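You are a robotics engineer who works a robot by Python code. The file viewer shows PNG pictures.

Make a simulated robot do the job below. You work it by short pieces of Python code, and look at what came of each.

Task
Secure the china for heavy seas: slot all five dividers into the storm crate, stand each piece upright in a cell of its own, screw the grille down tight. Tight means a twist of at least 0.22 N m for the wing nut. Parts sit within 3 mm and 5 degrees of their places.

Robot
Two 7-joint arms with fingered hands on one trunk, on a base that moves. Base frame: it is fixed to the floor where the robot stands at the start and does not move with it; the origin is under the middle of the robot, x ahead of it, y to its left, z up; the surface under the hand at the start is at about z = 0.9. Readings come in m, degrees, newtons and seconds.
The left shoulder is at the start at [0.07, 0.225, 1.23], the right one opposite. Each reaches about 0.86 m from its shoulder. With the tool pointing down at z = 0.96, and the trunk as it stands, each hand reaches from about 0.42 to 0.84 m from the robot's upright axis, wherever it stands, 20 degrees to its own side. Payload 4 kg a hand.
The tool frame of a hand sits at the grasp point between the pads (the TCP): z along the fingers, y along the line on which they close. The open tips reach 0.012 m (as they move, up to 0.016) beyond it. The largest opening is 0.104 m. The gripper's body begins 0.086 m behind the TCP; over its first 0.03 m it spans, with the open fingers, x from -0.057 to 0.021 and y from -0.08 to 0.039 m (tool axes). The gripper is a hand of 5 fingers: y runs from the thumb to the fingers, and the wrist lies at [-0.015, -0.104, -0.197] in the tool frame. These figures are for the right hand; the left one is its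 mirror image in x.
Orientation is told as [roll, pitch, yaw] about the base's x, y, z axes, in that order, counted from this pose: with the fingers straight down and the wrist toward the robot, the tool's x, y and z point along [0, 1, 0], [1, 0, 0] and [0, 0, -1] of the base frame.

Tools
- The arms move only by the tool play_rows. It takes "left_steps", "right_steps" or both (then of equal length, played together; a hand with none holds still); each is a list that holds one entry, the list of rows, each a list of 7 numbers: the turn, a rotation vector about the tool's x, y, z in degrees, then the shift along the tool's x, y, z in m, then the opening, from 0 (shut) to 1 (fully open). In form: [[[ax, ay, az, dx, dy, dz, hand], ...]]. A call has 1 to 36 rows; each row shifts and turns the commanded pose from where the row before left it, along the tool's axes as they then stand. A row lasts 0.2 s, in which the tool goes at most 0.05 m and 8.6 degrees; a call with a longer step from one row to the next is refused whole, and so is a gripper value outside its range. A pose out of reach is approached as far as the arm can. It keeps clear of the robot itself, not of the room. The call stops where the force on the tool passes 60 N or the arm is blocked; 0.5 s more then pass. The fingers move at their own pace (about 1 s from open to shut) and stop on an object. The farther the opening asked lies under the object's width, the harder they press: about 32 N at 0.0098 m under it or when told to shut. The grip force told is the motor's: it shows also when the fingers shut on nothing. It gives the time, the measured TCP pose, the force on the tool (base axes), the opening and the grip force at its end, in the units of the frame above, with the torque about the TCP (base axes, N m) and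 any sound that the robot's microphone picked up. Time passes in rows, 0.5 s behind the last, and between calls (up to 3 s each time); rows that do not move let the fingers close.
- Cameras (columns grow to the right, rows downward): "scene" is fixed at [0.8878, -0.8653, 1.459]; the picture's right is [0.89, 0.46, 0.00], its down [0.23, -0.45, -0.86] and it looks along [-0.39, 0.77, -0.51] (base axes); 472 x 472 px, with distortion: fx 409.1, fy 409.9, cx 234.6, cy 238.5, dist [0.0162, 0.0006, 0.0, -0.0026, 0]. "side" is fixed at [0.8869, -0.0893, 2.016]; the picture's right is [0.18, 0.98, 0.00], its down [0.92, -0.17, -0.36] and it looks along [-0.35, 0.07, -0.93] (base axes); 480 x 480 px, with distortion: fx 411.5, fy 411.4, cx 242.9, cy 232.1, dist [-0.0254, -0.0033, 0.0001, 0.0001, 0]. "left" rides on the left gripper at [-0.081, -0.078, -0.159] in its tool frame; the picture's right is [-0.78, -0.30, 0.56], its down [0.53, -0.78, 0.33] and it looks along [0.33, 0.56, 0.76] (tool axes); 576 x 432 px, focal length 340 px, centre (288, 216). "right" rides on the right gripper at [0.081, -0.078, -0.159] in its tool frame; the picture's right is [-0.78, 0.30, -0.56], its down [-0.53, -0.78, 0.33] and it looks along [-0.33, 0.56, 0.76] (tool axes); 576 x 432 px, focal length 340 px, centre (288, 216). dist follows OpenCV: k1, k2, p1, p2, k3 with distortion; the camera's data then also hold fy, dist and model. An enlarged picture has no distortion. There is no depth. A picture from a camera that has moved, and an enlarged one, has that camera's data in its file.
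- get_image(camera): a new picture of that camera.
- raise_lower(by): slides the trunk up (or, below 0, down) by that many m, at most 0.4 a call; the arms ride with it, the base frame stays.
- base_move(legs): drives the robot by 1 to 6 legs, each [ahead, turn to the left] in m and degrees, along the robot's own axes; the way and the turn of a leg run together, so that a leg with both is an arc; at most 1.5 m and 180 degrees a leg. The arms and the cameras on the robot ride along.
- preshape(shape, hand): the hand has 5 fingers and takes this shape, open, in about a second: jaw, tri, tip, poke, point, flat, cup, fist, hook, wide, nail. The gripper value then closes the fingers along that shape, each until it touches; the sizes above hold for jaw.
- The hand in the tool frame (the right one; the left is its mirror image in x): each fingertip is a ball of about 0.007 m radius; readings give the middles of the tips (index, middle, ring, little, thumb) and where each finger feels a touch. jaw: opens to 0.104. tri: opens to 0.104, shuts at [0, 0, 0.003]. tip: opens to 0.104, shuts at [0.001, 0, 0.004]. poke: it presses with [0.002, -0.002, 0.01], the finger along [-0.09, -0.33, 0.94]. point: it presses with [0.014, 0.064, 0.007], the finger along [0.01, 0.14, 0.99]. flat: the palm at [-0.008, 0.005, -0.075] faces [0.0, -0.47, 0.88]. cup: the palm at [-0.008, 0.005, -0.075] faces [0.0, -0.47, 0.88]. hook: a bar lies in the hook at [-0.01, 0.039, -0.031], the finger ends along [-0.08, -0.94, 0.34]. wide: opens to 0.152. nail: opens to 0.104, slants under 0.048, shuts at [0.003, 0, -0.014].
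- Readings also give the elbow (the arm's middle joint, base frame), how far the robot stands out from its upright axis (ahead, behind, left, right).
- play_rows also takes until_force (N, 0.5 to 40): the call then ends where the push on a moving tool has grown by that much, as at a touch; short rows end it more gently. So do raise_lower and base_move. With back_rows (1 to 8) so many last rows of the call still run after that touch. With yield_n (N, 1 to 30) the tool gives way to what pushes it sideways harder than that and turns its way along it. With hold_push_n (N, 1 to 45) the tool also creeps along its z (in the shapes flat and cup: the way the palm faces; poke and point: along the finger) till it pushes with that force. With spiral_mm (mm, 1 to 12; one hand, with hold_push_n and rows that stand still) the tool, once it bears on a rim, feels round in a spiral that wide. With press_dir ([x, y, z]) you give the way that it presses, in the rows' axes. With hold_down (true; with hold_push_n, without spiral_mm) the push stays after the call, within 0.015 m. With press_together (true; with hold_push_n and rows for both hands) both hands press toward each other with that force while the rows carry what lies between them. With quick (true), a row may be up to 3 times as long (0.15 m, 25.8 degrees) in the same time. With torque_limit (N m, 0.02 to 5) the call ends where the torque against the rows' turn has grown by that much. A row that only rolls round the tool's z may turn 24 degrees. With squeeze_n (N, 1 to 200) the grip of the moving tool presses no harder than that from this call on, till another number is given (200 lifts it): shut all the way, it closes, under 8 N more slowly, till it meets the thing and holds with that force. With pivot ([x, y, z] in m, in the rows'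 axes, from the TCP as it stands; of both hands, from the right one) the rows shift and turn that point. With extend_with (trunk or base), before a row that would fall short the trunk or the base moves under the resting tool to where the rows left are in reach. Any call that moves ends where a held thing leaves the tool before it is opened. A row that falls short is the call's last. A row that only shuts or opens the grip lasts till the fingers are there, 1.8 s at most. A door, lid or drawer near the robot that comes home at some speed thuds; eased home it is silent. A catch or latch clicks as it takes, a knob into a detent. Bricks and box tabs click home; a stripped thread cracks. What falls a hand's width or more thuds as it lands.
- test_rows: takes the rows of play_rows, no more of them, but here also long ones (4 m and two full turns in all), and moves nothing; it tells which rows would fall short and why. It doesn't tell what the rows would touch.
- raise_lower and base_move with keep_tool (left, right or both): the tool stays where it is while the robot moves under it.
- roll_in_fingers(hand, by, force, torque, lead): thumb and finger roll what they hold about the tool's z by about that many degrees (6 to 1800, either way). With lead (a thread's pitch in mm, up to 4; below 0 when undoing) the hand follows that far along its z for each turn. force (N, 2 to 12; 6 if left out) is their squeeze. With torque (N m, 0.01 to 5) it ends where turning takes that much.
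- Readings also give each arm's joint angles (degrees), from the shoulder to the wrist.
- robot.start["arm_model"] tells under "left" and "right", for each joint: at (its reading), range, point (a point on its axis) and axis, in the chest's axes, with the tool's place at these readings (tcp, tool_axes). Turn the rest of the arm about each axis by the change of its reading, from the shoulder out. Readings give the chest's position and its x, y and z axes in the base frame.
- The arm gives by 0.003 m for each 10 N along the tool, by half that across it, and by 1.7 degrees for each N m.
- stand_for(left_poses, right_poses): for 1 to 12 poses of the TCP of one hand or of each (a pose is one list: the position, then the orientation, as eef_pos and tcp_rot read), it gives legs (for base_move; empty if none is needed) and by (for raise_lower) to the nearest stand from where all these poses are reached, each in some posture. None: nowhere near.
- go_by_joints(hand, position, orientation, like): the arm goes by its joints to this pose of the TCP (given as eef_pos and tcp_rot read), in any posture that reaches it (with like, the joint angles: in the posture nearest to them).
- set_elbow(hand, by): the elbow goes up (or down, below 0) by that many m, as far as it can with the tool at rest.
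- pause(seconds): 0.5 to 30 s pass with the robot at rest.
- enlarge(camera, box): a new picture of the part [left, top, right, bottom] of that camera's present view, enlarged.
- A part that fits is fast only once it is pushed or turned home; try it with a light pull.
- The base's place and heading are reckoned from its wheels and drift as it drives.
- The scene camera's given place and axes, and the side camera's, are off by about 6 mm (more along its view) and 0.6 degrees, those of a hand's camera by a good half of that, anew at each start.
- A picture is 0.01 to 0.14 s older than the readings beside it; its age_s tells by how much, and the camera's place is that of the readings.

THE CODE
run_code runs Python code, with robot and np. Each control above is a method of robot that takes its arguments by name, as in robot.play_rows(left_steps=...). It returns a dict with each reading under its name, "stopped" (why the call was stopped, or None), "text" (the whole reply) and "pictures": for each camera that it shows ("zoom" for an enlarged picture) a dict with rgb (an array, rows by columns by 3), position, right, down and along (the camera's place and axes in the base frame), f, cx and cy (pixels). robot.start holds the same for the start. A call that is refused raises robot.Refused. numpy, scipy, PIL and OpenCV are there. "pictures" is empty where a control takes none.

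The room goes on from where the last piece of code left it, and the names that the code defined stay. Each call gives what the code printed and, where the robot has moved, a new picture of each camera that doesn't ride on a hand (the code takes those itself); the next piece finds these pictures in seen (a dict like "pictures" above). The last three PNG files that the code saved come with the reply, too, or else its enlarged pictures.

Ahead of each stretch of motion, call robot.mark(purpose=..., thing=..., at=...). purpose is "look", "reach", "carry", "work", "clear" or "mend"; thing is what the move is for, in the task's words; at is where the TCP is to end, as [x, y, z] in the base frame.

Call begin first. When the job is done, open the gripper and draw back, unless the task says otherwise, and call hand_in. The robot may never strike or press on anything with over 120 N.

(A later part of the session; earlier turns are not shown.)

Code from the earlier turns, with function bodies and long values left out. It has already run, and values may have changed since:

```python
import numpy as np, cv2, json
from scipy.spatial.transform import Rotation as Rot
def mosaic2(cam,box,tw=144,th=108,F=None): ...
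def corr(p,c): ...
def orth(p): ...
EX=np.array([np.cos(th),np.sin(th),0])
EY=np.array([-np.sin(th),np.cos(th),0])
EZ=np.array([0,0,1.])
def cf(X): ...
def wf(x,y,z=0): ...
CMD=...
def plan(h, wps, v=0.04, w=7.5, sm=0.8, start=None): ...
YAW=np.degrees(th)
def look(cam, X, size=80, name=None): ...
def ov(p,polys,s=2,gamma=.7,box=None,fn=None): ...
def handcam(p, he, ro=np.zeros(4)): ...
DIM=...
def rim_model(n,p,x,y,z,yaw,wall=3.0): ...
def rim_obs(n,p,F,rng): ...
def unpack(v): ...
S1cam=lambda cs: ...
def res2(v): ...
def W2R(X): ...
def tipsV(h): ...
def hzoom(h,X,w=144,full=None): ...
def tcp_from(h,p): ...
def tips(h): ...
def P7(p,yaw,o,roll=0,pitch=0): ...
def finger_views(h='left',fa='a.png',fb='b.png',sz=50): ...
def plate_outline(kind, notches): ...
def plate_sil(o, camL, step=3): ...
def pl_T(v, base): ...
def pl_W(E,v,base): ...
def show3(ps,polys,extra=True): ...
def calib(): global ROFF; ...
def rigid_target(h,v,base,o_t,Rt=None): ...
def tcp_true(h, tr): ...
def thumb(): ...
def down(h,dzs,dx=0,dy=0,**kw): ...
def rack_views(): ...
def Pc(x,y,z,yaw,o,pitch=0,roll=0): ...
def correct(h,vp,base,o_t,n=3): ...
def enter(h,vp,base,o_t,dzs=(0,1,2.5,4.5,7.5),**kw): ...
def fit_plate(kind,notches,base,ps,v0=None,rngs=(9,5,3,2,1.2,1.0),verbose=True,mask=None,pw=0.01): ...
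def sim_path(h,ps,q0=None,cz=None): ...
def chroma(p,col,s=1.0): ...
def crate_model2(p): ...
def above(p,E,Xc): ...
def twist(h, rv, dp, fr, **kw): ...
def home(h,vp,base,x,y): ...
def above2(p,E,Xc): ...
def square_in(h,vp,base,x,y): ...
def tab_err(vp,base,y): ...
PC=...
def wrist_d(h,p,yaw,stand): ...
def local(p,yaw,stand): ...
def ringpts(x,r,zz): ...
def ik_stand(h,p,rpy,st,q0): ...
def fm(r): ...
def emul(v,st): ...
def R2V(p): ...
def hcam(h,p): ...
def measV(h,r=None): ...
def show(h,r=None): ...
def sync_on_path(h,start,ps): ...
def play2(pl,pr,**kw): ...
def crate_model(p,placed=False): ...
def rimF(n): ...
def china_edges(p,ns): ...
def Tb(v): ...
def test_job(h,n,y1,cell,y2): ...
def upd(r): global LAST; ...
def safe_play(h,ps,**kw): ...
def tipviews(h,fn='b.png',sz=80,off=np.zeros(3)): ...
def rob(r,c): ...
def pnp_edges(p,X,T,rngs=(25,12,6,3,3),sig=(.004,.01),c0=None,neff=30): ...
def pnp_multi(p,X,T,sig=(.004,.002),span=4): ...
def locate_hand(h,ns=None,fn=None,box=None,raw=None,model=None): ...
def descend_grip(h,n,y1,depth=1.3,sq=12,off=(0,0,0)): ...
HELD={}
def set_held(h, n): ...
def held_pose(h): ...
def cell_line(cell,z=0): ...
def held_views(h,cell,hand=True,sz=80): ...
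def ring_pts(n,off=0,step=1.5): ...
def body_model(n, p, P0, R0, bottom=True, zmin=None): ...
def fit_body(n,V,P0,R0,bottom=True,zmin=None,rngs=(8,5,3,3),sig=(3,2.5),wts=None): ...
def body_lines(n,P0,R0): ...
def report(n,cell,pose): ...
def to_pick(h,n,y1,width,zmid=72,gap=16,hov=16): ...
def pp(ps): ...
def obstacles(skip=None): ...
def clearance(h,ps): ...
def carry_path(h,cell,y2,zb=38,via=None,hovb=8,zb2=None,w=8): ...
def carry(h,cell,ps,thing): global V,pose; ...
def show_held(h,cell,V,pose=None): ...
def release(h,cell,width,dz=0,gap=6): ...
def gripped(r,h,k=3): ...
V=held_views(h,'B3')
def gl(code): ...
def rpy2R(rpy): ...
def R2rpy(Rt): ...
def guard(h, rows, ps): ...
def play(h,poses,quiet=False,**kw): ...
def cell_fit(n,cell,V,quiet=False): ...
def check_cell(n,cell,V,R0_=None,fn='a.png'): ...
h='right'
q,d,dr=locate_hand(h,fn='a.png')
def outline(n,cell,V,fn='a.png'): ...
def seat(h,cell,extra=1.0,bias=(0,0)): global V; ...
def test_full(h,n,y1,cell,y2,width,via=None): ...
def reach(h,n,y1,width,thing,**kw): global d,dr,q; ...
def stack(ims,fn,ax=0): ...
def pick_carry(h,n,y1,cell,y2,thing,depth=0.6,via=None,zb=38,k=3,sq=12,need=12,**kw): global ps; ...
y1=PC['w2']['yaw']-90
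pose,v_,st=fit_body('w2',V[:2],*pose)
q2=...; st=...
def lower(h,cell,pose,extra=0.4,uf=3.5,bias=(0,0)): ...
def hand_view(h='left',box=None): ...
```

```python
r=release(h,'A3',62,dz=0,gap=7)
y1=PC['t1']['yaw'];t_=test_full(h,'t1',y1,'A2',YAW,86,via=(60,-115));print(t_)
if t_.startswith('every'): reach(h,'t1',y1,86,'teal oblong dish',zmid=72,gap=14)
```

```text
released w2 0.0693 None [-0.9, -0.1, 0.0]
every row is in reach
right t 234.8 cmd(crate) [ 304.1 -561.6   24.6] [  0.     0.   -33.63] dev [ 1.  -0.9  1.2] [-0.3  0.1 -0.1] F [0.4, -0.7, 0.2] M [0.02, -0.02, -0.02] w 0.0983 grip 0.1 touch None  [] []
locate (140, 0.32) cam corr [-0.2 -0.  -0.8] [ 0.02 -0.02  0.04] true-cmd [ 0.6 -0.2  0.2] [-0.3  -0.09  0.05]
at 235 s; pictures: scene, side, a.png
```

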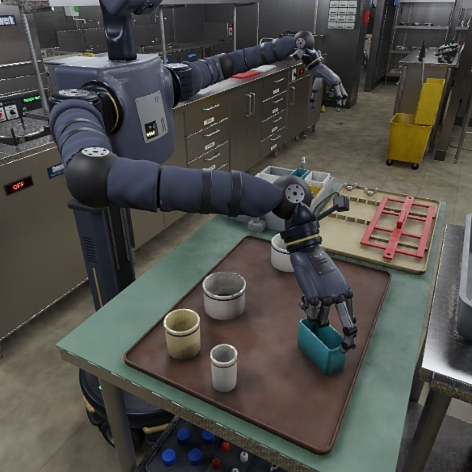

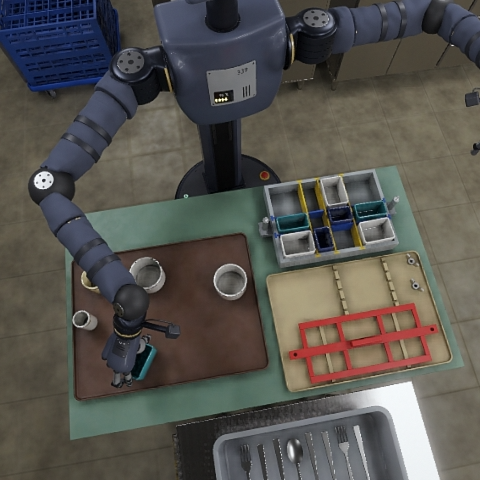

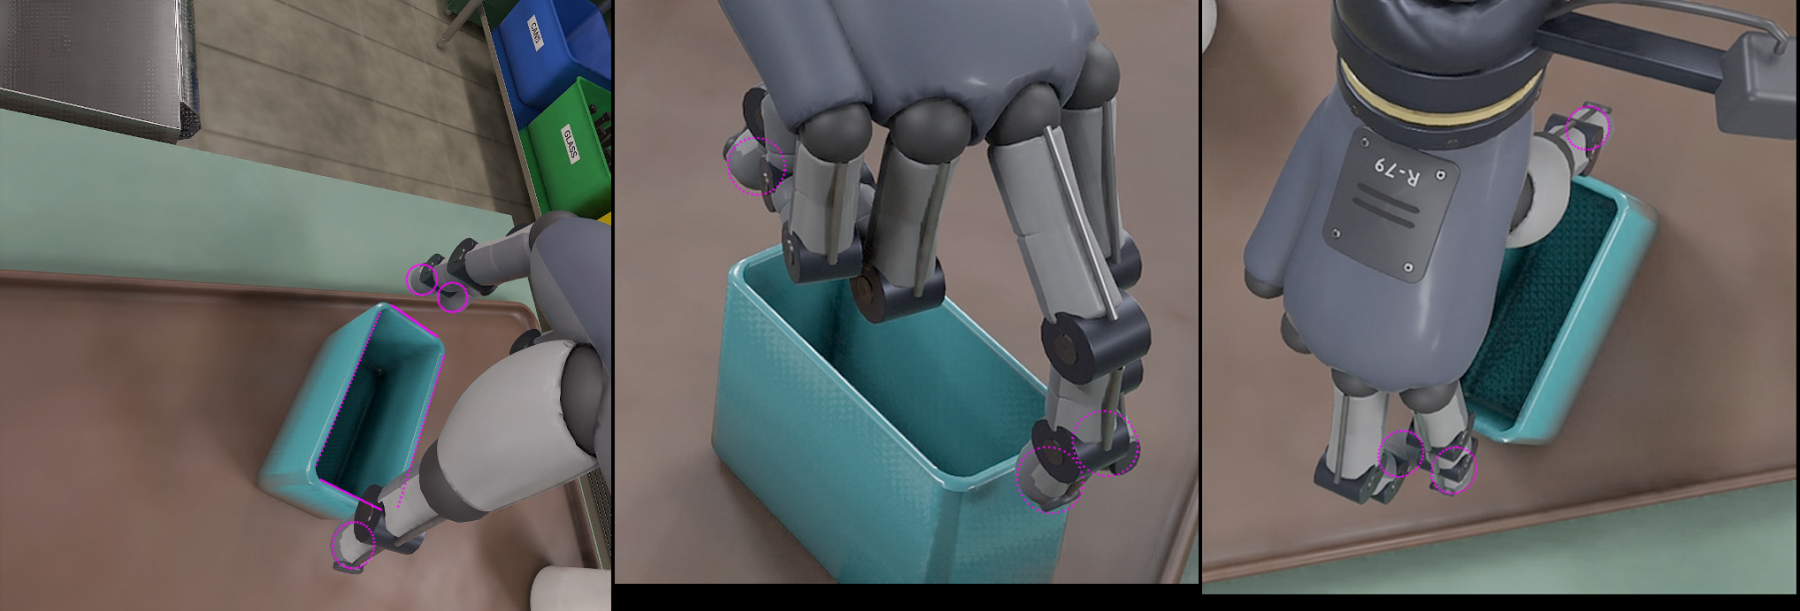

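```python
CMD[h]['p']+=d/1000
pick_carry(h,'t1',y1,'A2',YAW,'teal oblong dish into its crate cell',depth=0.6,zb=38,via=(52,-112),sq=13)
```

```text
right t 237.9 cmd(crate) [ 304.1 -561.6    8. ] [  0.     0.   -33.63] dev [ 1.3 -1.4  1.4] [-0.4 -0.  -0.1] F [-0.4, -0.9, 1.2] M [0.0, 0.03, -0.01] w 0.0916 grip 12.9 touch [[0.008, 0.0428, -0.0001], [-0.0091, 0.0432, 0.0033], None, None, [0.0014, -0.0445, -0.0004]]  [('right_mean force', [0.03, 0.07, 0.63])] []
[[0.0077, 0.0497, 0.0069], [-0.0093, 0.0481, 0.0039], [-0.0242, -0.0069, -0.0615], [-0.035, -0.0076, -0.0682], [0.0009, -0.0502, 0.0036]]
{'crate': 8.7, 'w2': 10.0, 't2': 16.9, 'b1': 17.0, 'b2': 21.2}
right t 243.9 cmd(crate) [-62.  -36.   65.4] [ 0.    0.   -0.83] dev [ 2.4 -0.7  0.5] [-0.2  0.1 -0.3] F [0.2, -0.4, -1.9] M [0.06, 0.01, 0.0] w 0.09 grip 12.5 touch [[0.0086, 0.043, 0.0008], [-0.0089, 0.0433, 0.0044], None, None, [-0.0002, -0.044, 0.0014]]  [] []
hand cam corr [-0.3  0.9 -0.4] [-0.    0.01  0.06] (497, 0.78)
[ 0.23  1.3  -1.49 -0.79  0.92 -0.84] [(131, 183), (208, 292), (209, 245)]
t1 A2 top off [0.2 1.3] z 64.5 bottom off [-0.7  0.5] z 6.5 yaw off -0.84
t1 A2 top off [0.3 0.9] z 64.8 bottom off [-0.5  0.4] z 6.8 yaw off -0.93
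t1 A2 top off [-0.3  1.9] z 65.7 bottom off [-1.2  0.9] z 7.7 yaw off -0.57
at 244 s; pictures: scene, side, a.png
```

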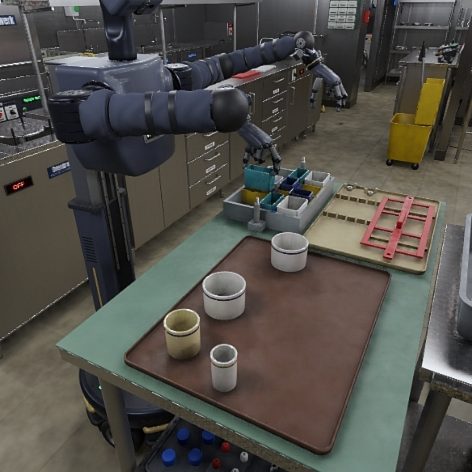

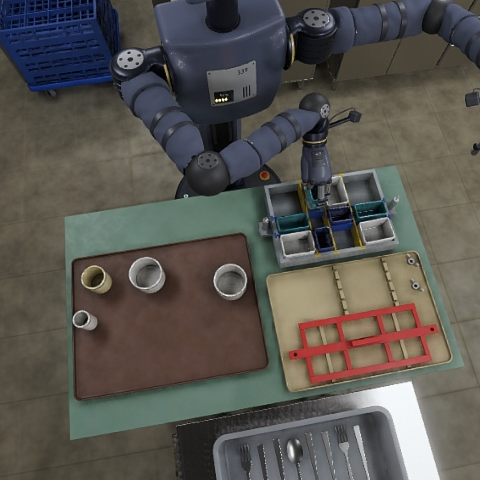

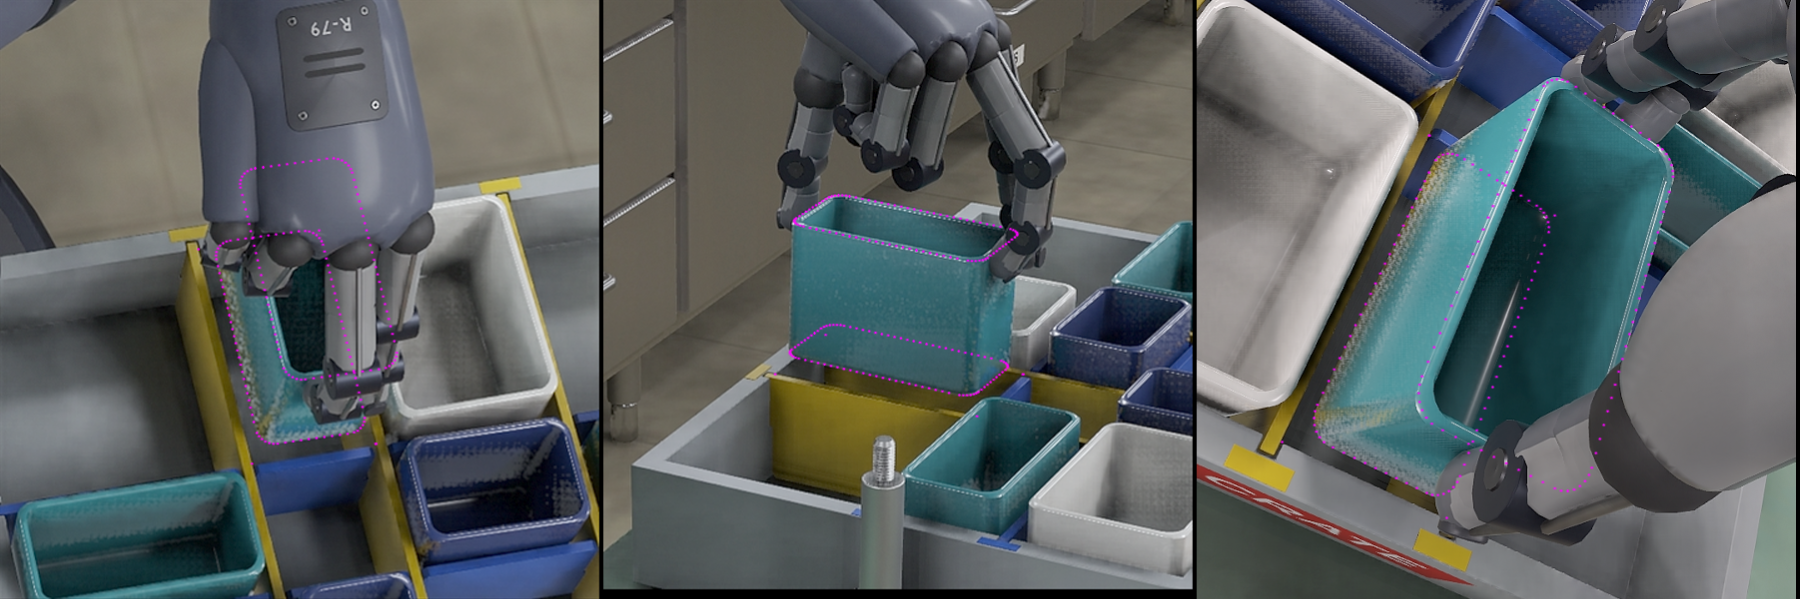

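```python
r=seat(h,'A2',extra=0.4)
```

```text
t1 A2 top off [0.2 1.3] z 64.5 bottom off [-0.7  0.5] z 6.5 yaw off -0.84
right t 247.7 cmd(crate) [-61.6 -36.8  14.3] [0.   0.   0.01] dev [ 0.5 -0.2  0. ] [-0.3  0.  -0.1] F [-0.3, -0.3, 0.5] M [0.0, -0.09, 0.03] w 0.091 grip 13.4 touch [[0.0082, 0.0428, 0.001], [-0.0089, 0.0428, 0.005], None, None, [0.0004, -0.0439, 0.0011]] | STOP stopped in row 10 (right hand): the force on the tool changed by as much as was asked; the commanded pose now lies on the row's line, as far along as the tool got [] []
went down 51.1 of 51.9
hand cam corr [-0.3  0.9  0.5] [-0.01 -0.    0.07] (388, 0.78)
at 248 s; pictures: scene, side, a.png
```

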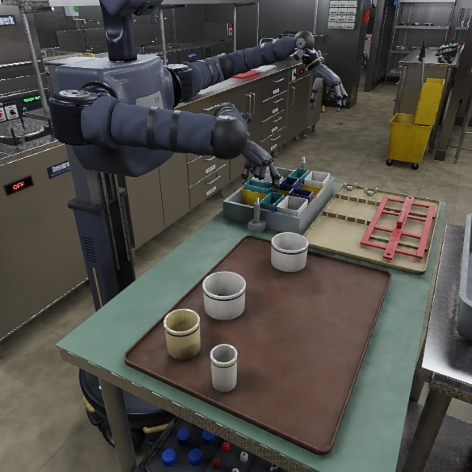

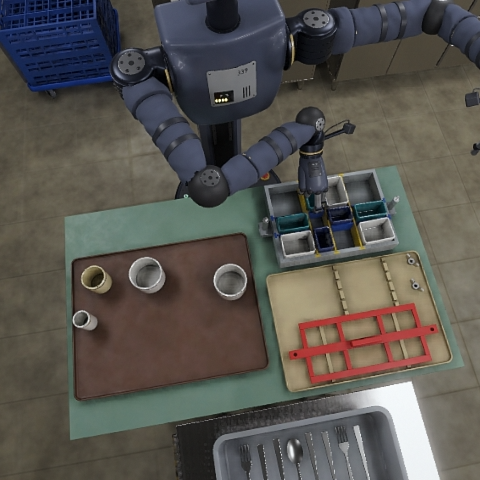

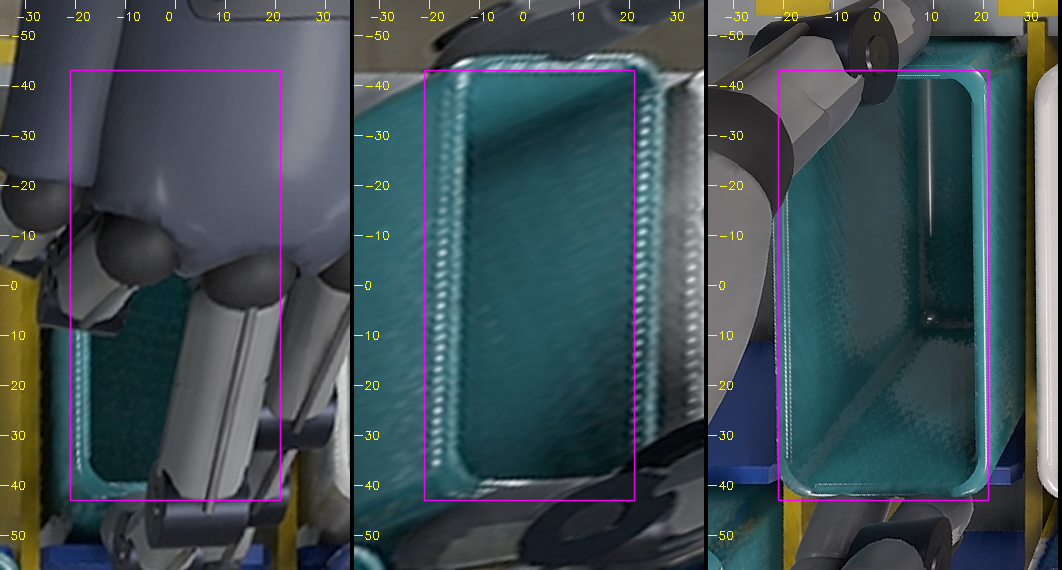

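```python
r=release(h,'A2',86,dz=0.4,gap=11)
for ya in(44.2,30,15,0): print(ya,test_full(h,'cream',ya,'C3',45+YAW,62)[:150])
```

```text
released t1 0.0928 [None, None, None, None, [0.0018, -0.0457, -0.0005]] [-1.1, 0.2, -0.4]
44.2 right hand would fall short: row 9, 10, 11, 12, 13, 14, 15, 16, 17, 18, 19, 20, 21 (row 9: joint 7 at its end (1 is at the shoulder); short by 0.054 m
30 right hand would fall short: row 10, 11, 12, 13, 14, 15, 16, 17, 18, 19 (row 10: joint 7 at its end (1 is at the shoulder); short by 0.037 m and 2.0 d
15 right hand would fall short: row 20, 21, 26, 27, 28, 29, 30, 31, 32, 33, 34 (row 20: joint 2, 5 at its end (1 is at the shoulder); short by 0.011 m an
0 every row is in reach
at 249 s; pictures: scene, side
```

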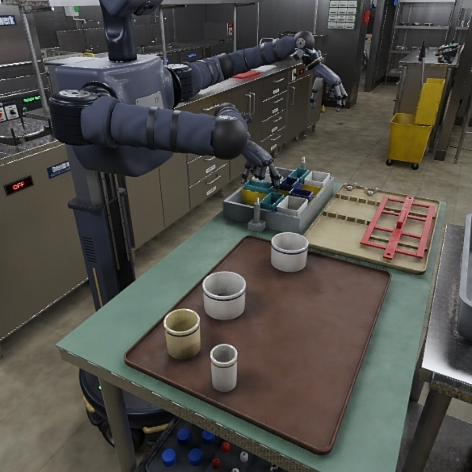

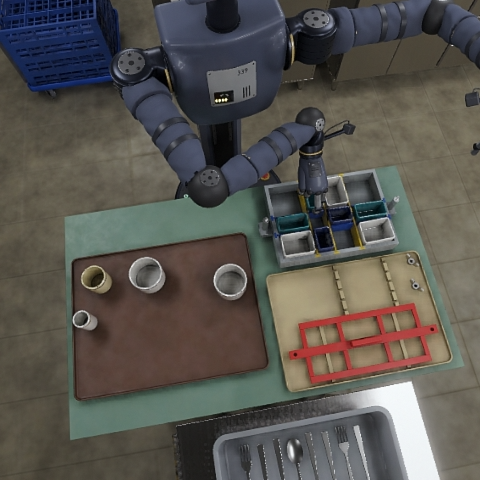

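```python
def to_pick(h,n,y1,width,zmid=72,gap=16,hov=16,o0=None):
    c=cf(CMD[h]['p']);a=cf(PC[n]['p']);y0=CMD[h]['rpy'][2];o=min(1,(width+gap)/104);u=(a-c)[:2];L=np.linalg.norm(u);u/=L
    wp=[(wf(c[0],c[1],c[2]+24),None,None,.016),(wf(*(c[:2]+u*50),zmid),[0,0,y0+(y1-y0)*.12],None,.035),(wf(*(a[:2]-u*55),zmid),[0,0,y0+(y1-y0)*.92],o,.045),(wf(a[0],a[1],a[2]+hov+8),[0,0,y1],o,.028),(wf(a[0],a[1],a[2]+hov),None,None,.012)]
    st=dict(CMD[h]);st['o']=o0 or st['o'];return plan(h,wp,start=st)
y1=0.;reach(h,'cream',y1,62,'cream cup',zmid=78,o0=1.)
outline('t1','A2',[look('side',wf(-62,-36,0),60),look('scene',wf(-62,-36,0),60)],'b.png');
```

```text
right t 253.5 cmd(crate) [  76.8 -659.8   33.7] [0. 0. 0.] dev [-0.3 -2.4  0.3] [-0.2  0.1  0. ] F [-0.1, -0.7, 0.3] M [0.02, -0.02, -0.01] w 0.0798 grip 0.1 touch None  [] []
locate (279, 0.57) cam corr [0.1 0.5 0.9] [-0.03  0.    0.08] true-cmd [-0.8  0.7  0.9] [-0.04  0.11  0.13]
at 253 s; pictures: scene, side, a.png, b.png
```

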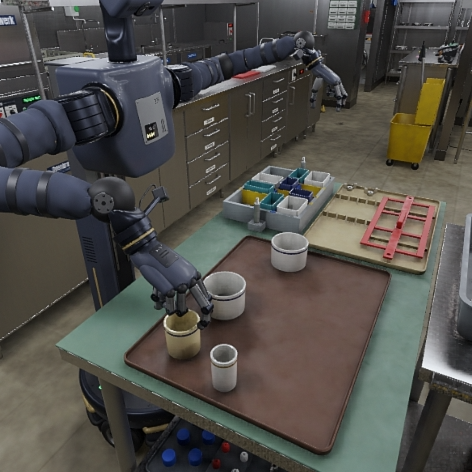

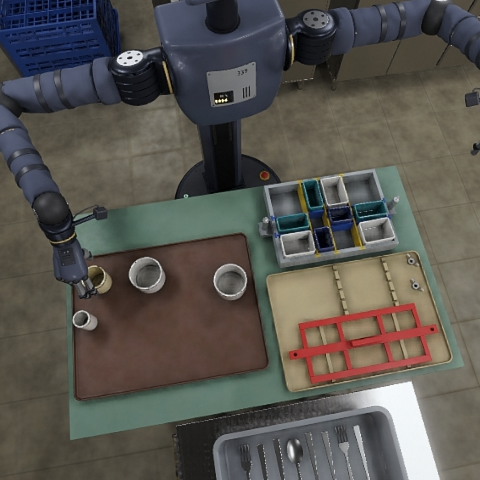

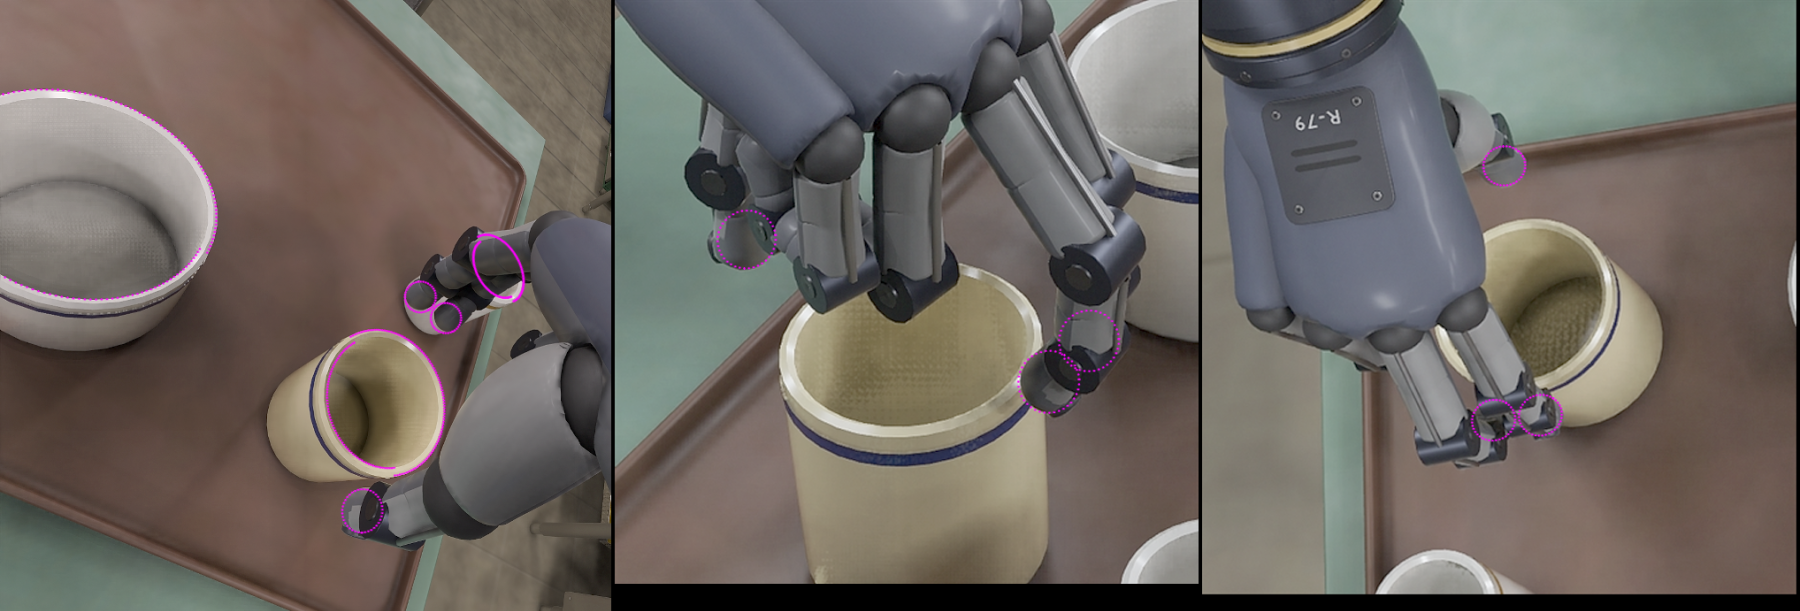

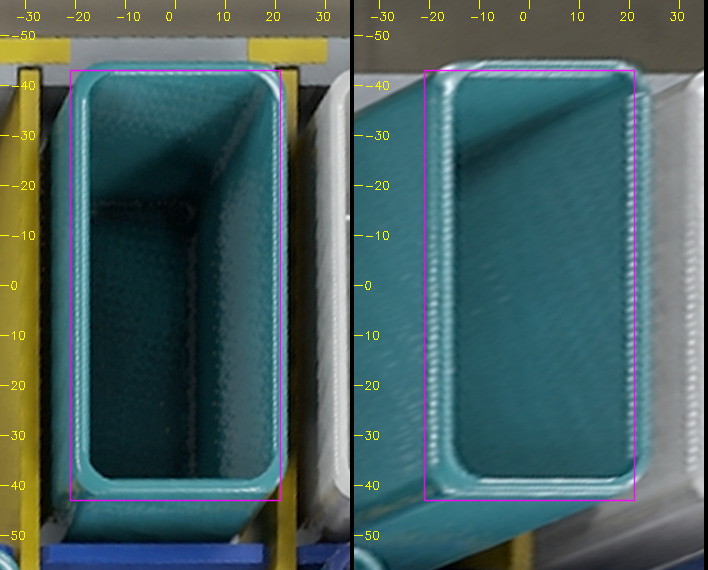

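```python
CMD[h]['p']+=d/1000
pick_carry(h,'cream',y1,'C3',45+YAW,'cream cup into its crate cell',depth=0.8,zb=36,via=(78,-200))
```

```text
right t 256.7 cmd(crate) [  76.8 -659.8   16.9] [0. 0. 0.] dev [ 0.3 -0.7 -0.8] [-0.3  0.1 -0.1] F [-0.7, -0.6, 1.0] M [-0.03, -0.01, 0.02] w 0.0538 grip 11.5 touch [[0.0077, 0.0287, 0.0035], [-0.0072, 0.0282, 0.0032], None, None, [0.0007, -0.0328, 0.0032]]  [('right_mean force', [0.05, 0.0, 0.04])] []
[[0.0089, 0.0327, 0.0045], [-0.008, 0.0316, 0.0036], [-0.0246, -0.0073, -0.0609], [-0.0358, -0.0069, -0.0671], [0.0004, -0.0384, 0.0034]]
{'b2': 8.3, 'crate': 8.7, 'b1': 10.0, 'w3': 10.0, 'w1': 22.8}
right t 262.1 cmd(crate) [74.  26.  73.2] [ 0.    0.   44.17] dev [ 1.1 -0.8 -2.4] [-0.  -0.1 -0.3] F [0.6, -0.5, -2.0] M [-0.03, 0.0, 0.01] w 0.0534 grip 12.1 touch [[0.0084, 0.0285, 0.004], [-0.0069, 0.0279, 0.002], None, None, [-0.0009, -0.0335, 0.0035]]  [] []
hand cam corr [0.5 0.6 1. ] [-0.01 -0.01  0.  ] (388, 0.71)
[-0.1  -0.25 -0.43  0.65  0.16  1.15] [(149, 179), (178, 233), (131, 172)]
cream C3 top off [-0.1 -0.3] z 73.6 bottom off [-0.3  0.5] z 7.6 yaw off 0
cream C3 top off [ 0.2 -0.3] z 73.7 bottom off [-0.5  0.3] z 7.7 yaw off 0
cream C3 top off [ 0.5 -0.5] z 72.8 bottom off [ 1.9 -0.7] z 6.9 yaw off 0
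at 262 s; pictures: scene, side, a.png
```

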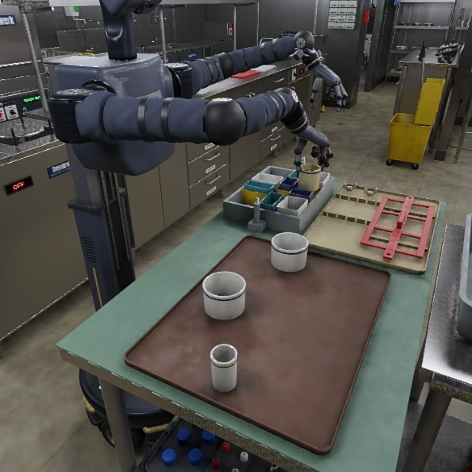

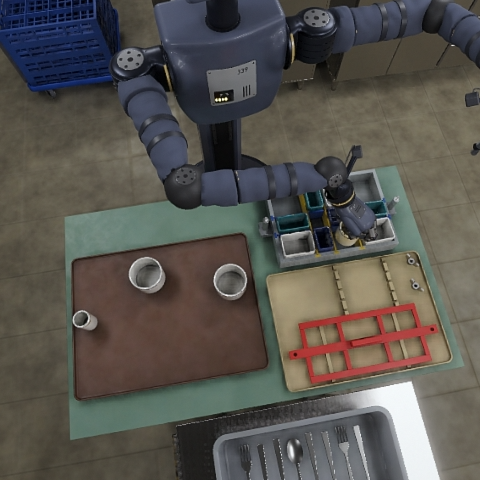

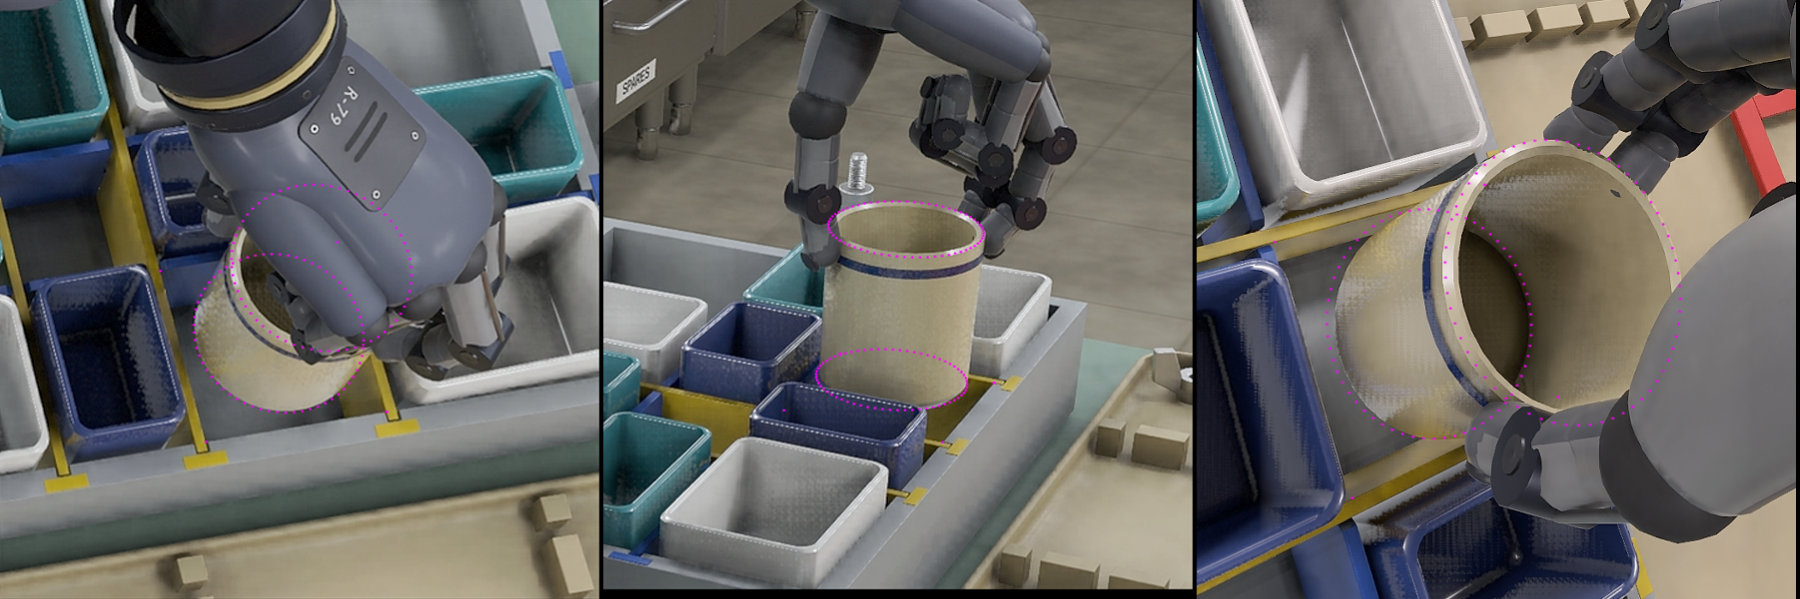

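```python
cands=[]
for tx,ty in((0,0),(0,-2),(1.5,-1.5),(-1.5,-1.5),(0,-3)):
    po,v_,st=fit_body('cream',V,held_pose(h)[0],Rot.from_rotvec(np.radians([tx,ty,0])).as_matrix(),rngs=(5,3,3),sig=(3,3));print(st,sum(s[0] for s in st),end=' ');report('cream','C3',po);cands.append((sum(s[0] for s in st),po))
pose=max(cands,key=lambda x:x[0])[1];show_held(h,'C3',V,pose)
```

```text
[(144, 182), (178, 231), (135, 173)] 457 cream C3 top off [-0.1 -0.2] z 73.6 bottom off [-0.3  0.5] z 7.6 yaw off 0
[(150, 183), (178, 241), (132, 177)] 460 cream C3 top off [-0.1 -0.3] z 73.6 bottom off [-0.1  0.4] z 7.6 yaw off 0
[(148, 183), (176, 235), (132, 175)] 456 cream C3 top off [-0.1 -0.3] z 73.6 bottom off [-0.3  0.5] z 7.6 yaw off 0
[(127, 174), (173, 240), (143, 195)] 443 cream C3 top off [-0.1 -0.4] z 73.7 bottom off [0.3 0.2] z 7.7 yaw off 0
[(131, 172), (172, 241), (139, 197)] 442 cream C3 top off [-0.1 -0.4] z 73.7 bottom off [0.3 0.2] z 7.7 yaw off 0
at 262 s; pictures: a.png
```

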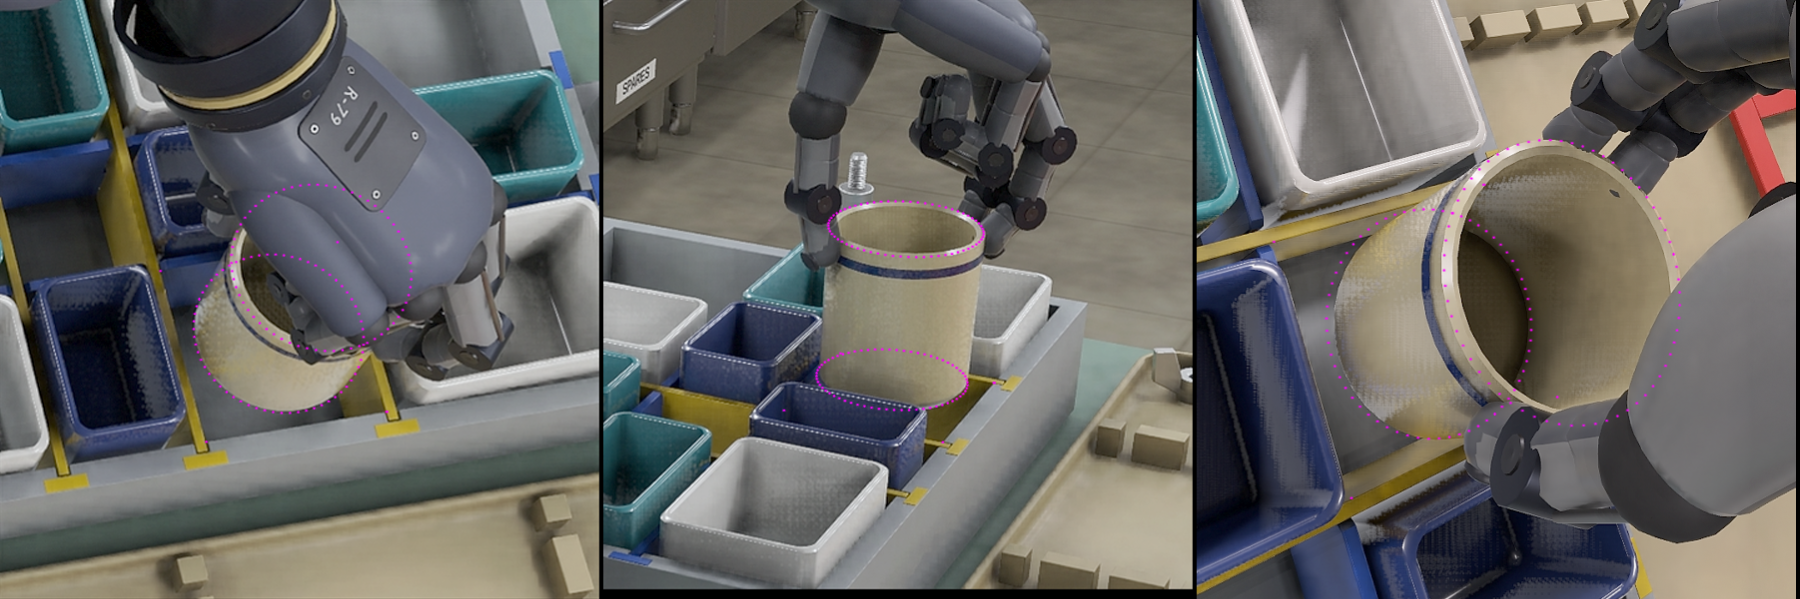

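```python
r=seat(h,'C3',extra=0.5,bias=(-1.0,0))
```

```text
cream C3 top off [-0.1 -0.3] z 73.6 bottom off [-0.1  0.4] z 7.6 yaw off 0
right t 265.6 cmd(crate) [73.1 25.8 21.7] [ 0.    0.   44.17] dev [ 1.1 -0.8  0. ] [-0.1 -0.1 -0.3] F [0.5, 0.4, -0.1] M [-0.04, 0.01, -0.02] w 0.0535 grip 12.0 touch [[0.0072, 0.0284, 0.0044], [-0.0072, 0.0278, 0.0037], None, None, [0.0002, -0.0332, 0.0032]] | STOP stopped in row 10 (right hand): the force on the tool changed by as much as was asked; the commanded pose now lies on the row's line, as far along as the tool got [] []
went down 51.5 of 53.1
hand cam corr [ 0.  -0.8 -0.4] [-0.   -0.01 -0.01] (304, 0.69)
at 266 s; pictures: scene, side, a.png
```

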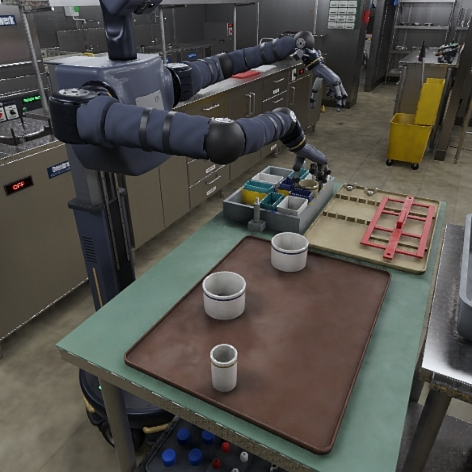

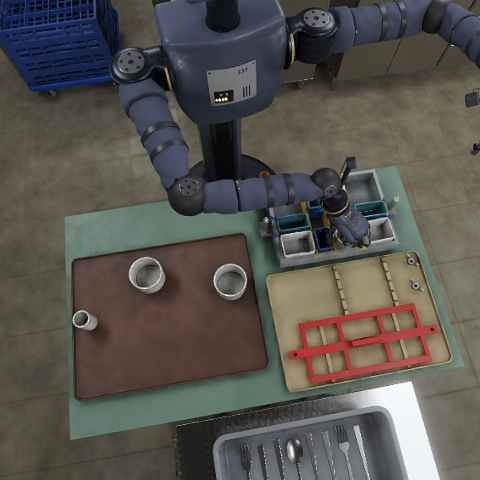

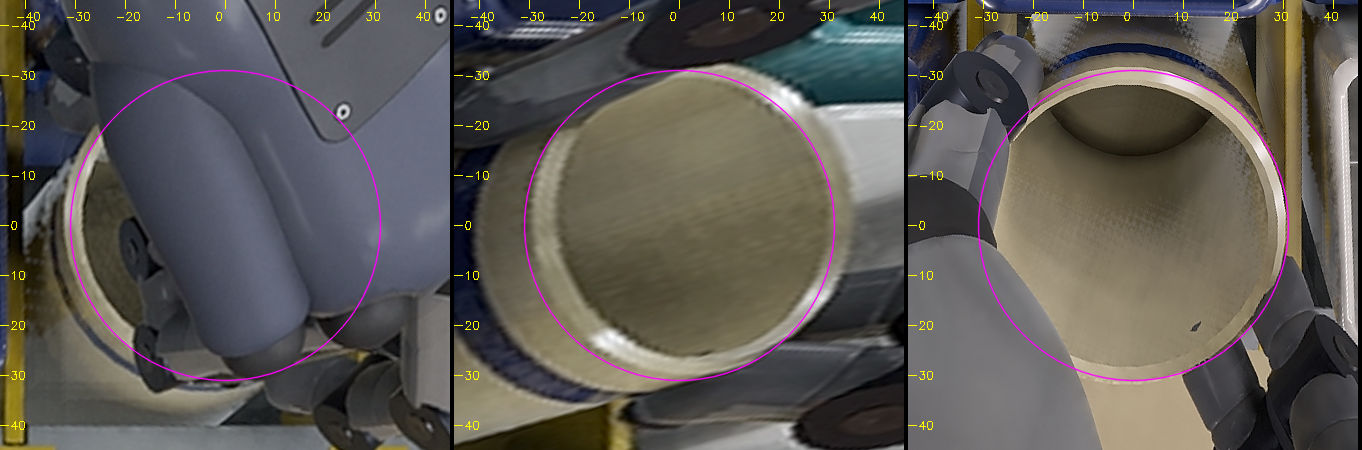

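```python
r=release(h,'C3',62,dz=0.5,gap=5)
for ya,yb in((-50,-50),(-35,-50),(-20,-50),(-20,-46),(0,44),(15,44)): print(ya,yb,test_full(h,'big1',ya,'A1',yb,86,via=(-70,-230))[:190])
```

```text
released cream 0.0694 None [-0.6, 0.2, 0.9]
-50 -50 every row is in reach
-35 -50 every row is in reach
-20 -50 every row is in reach
-20 -46 every row is in reach
0 44 right hand would fall short: row 23, 24, 25, 26, 27 (row 23: joint 4 at its end (1 is at the shoulder); short by 0.041 m and 4.0 degrees; another posture of the arm reaches the last pose; wi
15 44 right hand would fall short: row 23, 24, 25, 26, 27 (row 23: joint 4 at its end (1 is at the shoulder); short by 0.019 m and 1.0 degrees; another posture of the arm reaches the last pose; wi
at 267 s; pictures: scene, side
```

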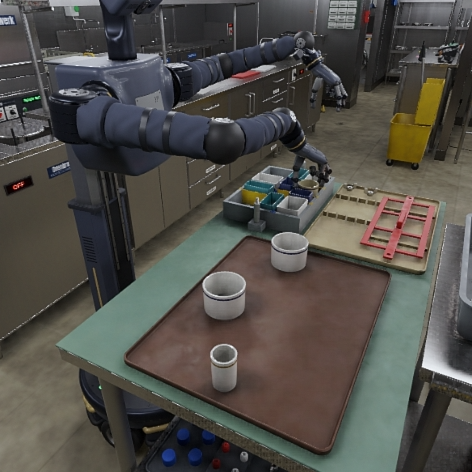

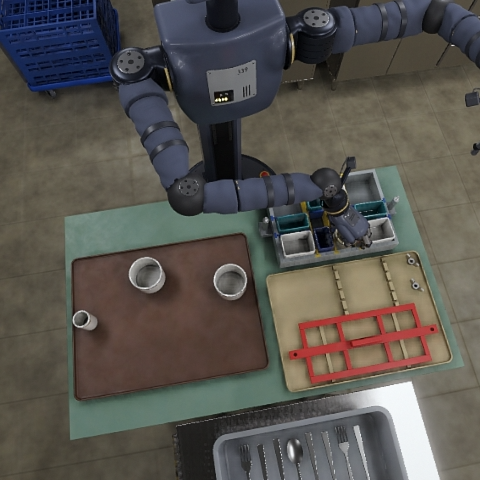

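```python
y1=-20.;reach(h,'big1',y1,86,'big white bowl',zmid=80,gap=14)
outline('cream','C3',[look('side',wf(74,26,0),60),look('scene',wf(74,26,0),60)],'b.png');
```

```text
right t 271.2 cmd(crate) [  86.6 -524.5   27.5] [  0.   0. -20.] dev [ 0.5 -0.9  0.3] [0.  0.1 0. ] F [0.6, -0.2, 0.3] M [-0.01, 0.04, -0.03] w 0.0981 grip 0.1 touch None  [] []
locate (106, 0.51) cam corr [0.8 0.7 1.1] [-0.03  0.01  0.  ] true-cmd [-0.7  0.1  0.5] [ 0.03  0.02 -0.16]
at 271 s; pictures: scene, side, a.png, b.png
```

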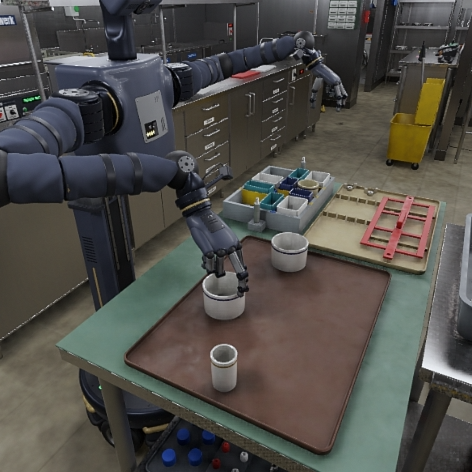

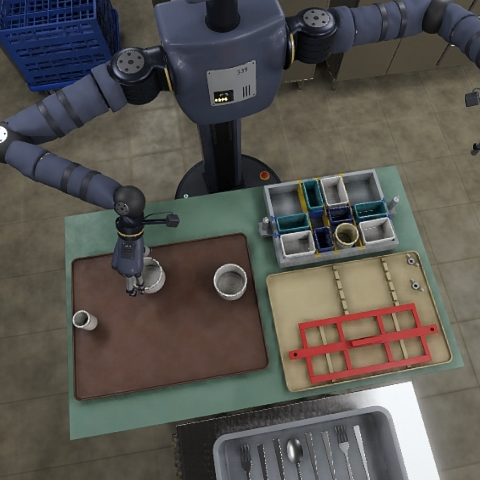

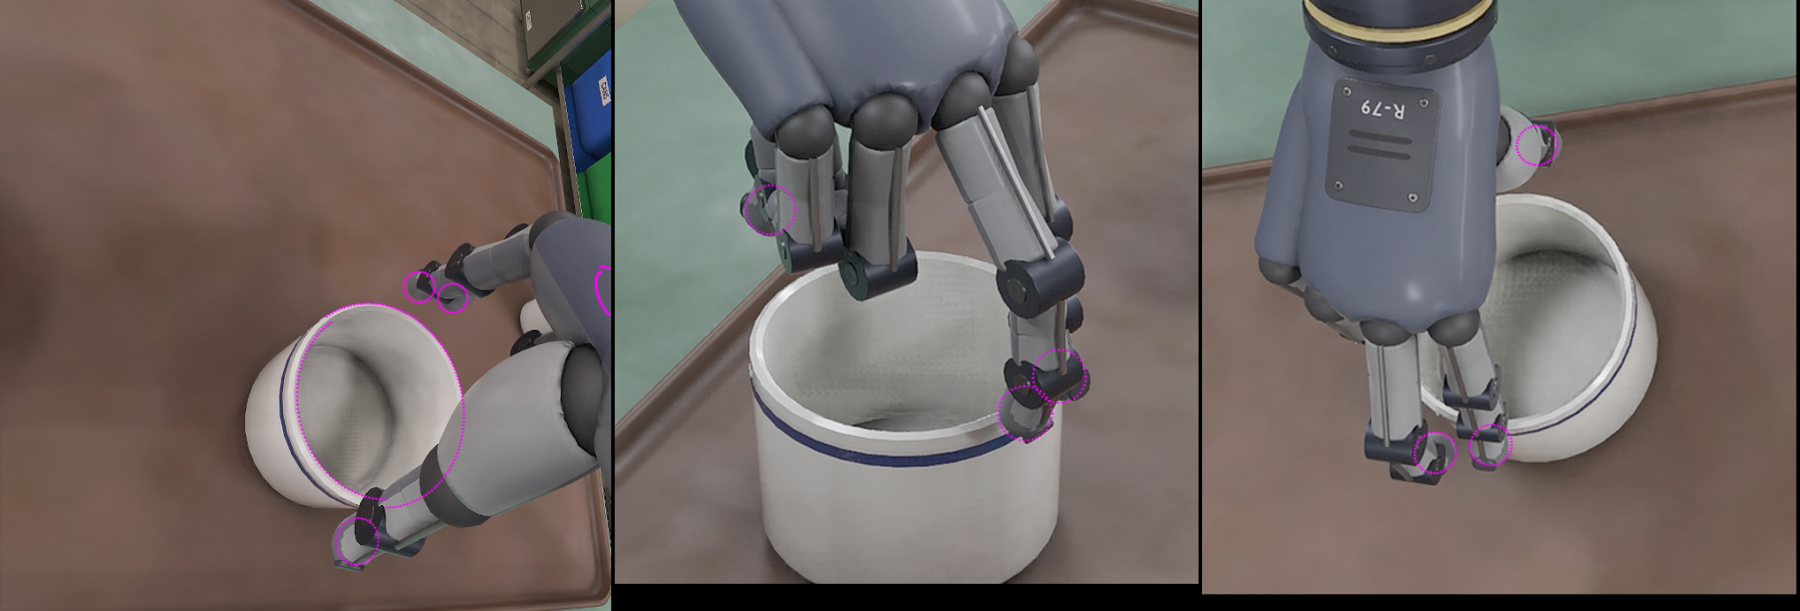

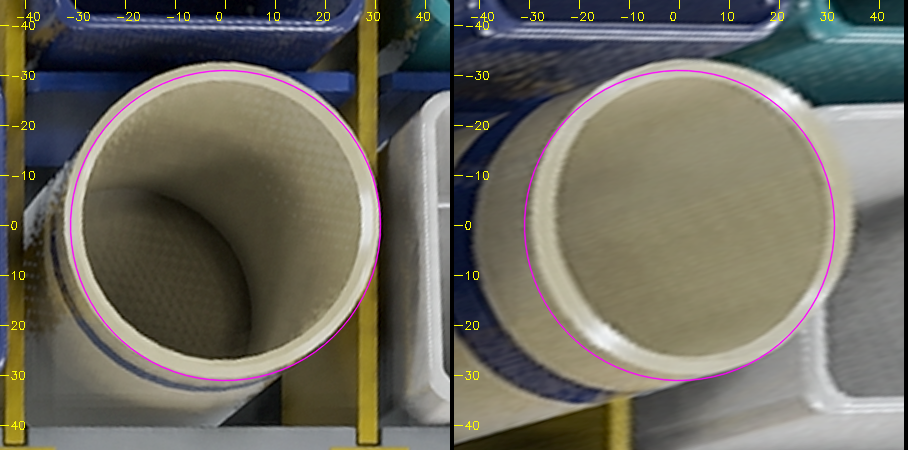

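```python
DIM['cream']=(31,31,67.4);DIM['big1']=(43,43,61);DIM['big2']=(43,43,61);DIM['small']=(21,21,68.5)
CMD[h]['p']+=d/1000
pick_carry(h,'big1',y1,'A1',-50,'big white bowl into its crate cell',depth=0.8,zb=62,via=(-25,-215),sq=14)
```

```text
right t 273.8 cmd(crate) [  86.6 -524.5   10.7] [  0.   0. -20.] dev [ 1.3 -1.5 -1.3] [0.  0.1 0. ] F [0.0, -0.8, -0.9] M [-0.01, -0.05, -0.01] w 0.0902 grip 7.3 touch [None, [-0.0097, 0.0402, 0.0043], None, None, None]  [('right_mean force', [0.25, 0.11, -0.19])] []
[[0.0084, 0.0549, 0.0038], [-0.0087, 0.046, 0.0045], [-0.0251, -0.0072, -0.0564], [-0.0351, -0.0074, -0.0628], [0.0004, -0.0528, 0.0036]]
right t 274.8 cmd(crate) [  86.6 -524.5   10.7] [  0.   0. -20.] dev [ 1.3 -1.5 -1.5] [0. 0. 0.] F [0.7, -0.2, 0.9] M [-0.02, -0.1, 0.05] w 0.0858 grip 13.7 touch [[0.0087, 0.0423, -0.0009], [-0.0097, 0.0418, 0.0045], None, None, [-0.0002, -0.0404, 0.0013]]  [('right_mean force', [-0.16, -0.09, 0.07])] []
[[0.0085, 0.0487, 0.0059], [-0.0088, 0.0473, 0.0043], [-0.0246, -0.0061, -0.0626], [-0.0368, -0.0074, -0.0684], [0.0001, -0.0468, 0.004]]
{'crate': 8.7, 't1': 10.0, 't2': 10.0, 'stud-': 13.8, 'w2': 62.0}
right t 279.3 cmd(crate) [ -62.  -110.    68.2] [  0.   0. -50.] dev [ 2.6 -0.6  0.6] [-0.1 -0.2  0.1] F [-0.7, -0.1, -2.0] M [0.03, -0.01, -0.04] w 0.0839 grip 13.8 touch [[0.008, 0.0433, -0.0001], [-0.0088, 0.0429, 0.0043], None, None, [-0.0003, -0.0409, 0.0014]]  [] []
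hand cam corr [0.9 0.7 0.1] [0.01 0.01 0.04] (324, 0.81)
[ 2.54 -0.76  1.79 -0.7   0.13  0.12] [(146, 196), (208, 265), (177, 204)]
big1 A1 top off [ 2.5 -0.7] z 70.8 bottom off [ 2.4 -1.5] z 9.8 yaw off 0
big1 A1 top off [ 2.  -0.3] z 70.5 bottom off [1.5 0. ] z 9.5 yaw off 0
big1 A1 top off [ 3.  -1.9] z 68.1 bottom off [ 2.6 -2.3] z 7.1 yaw off 0
at 279 s; pictures: scene, side, a.png
```

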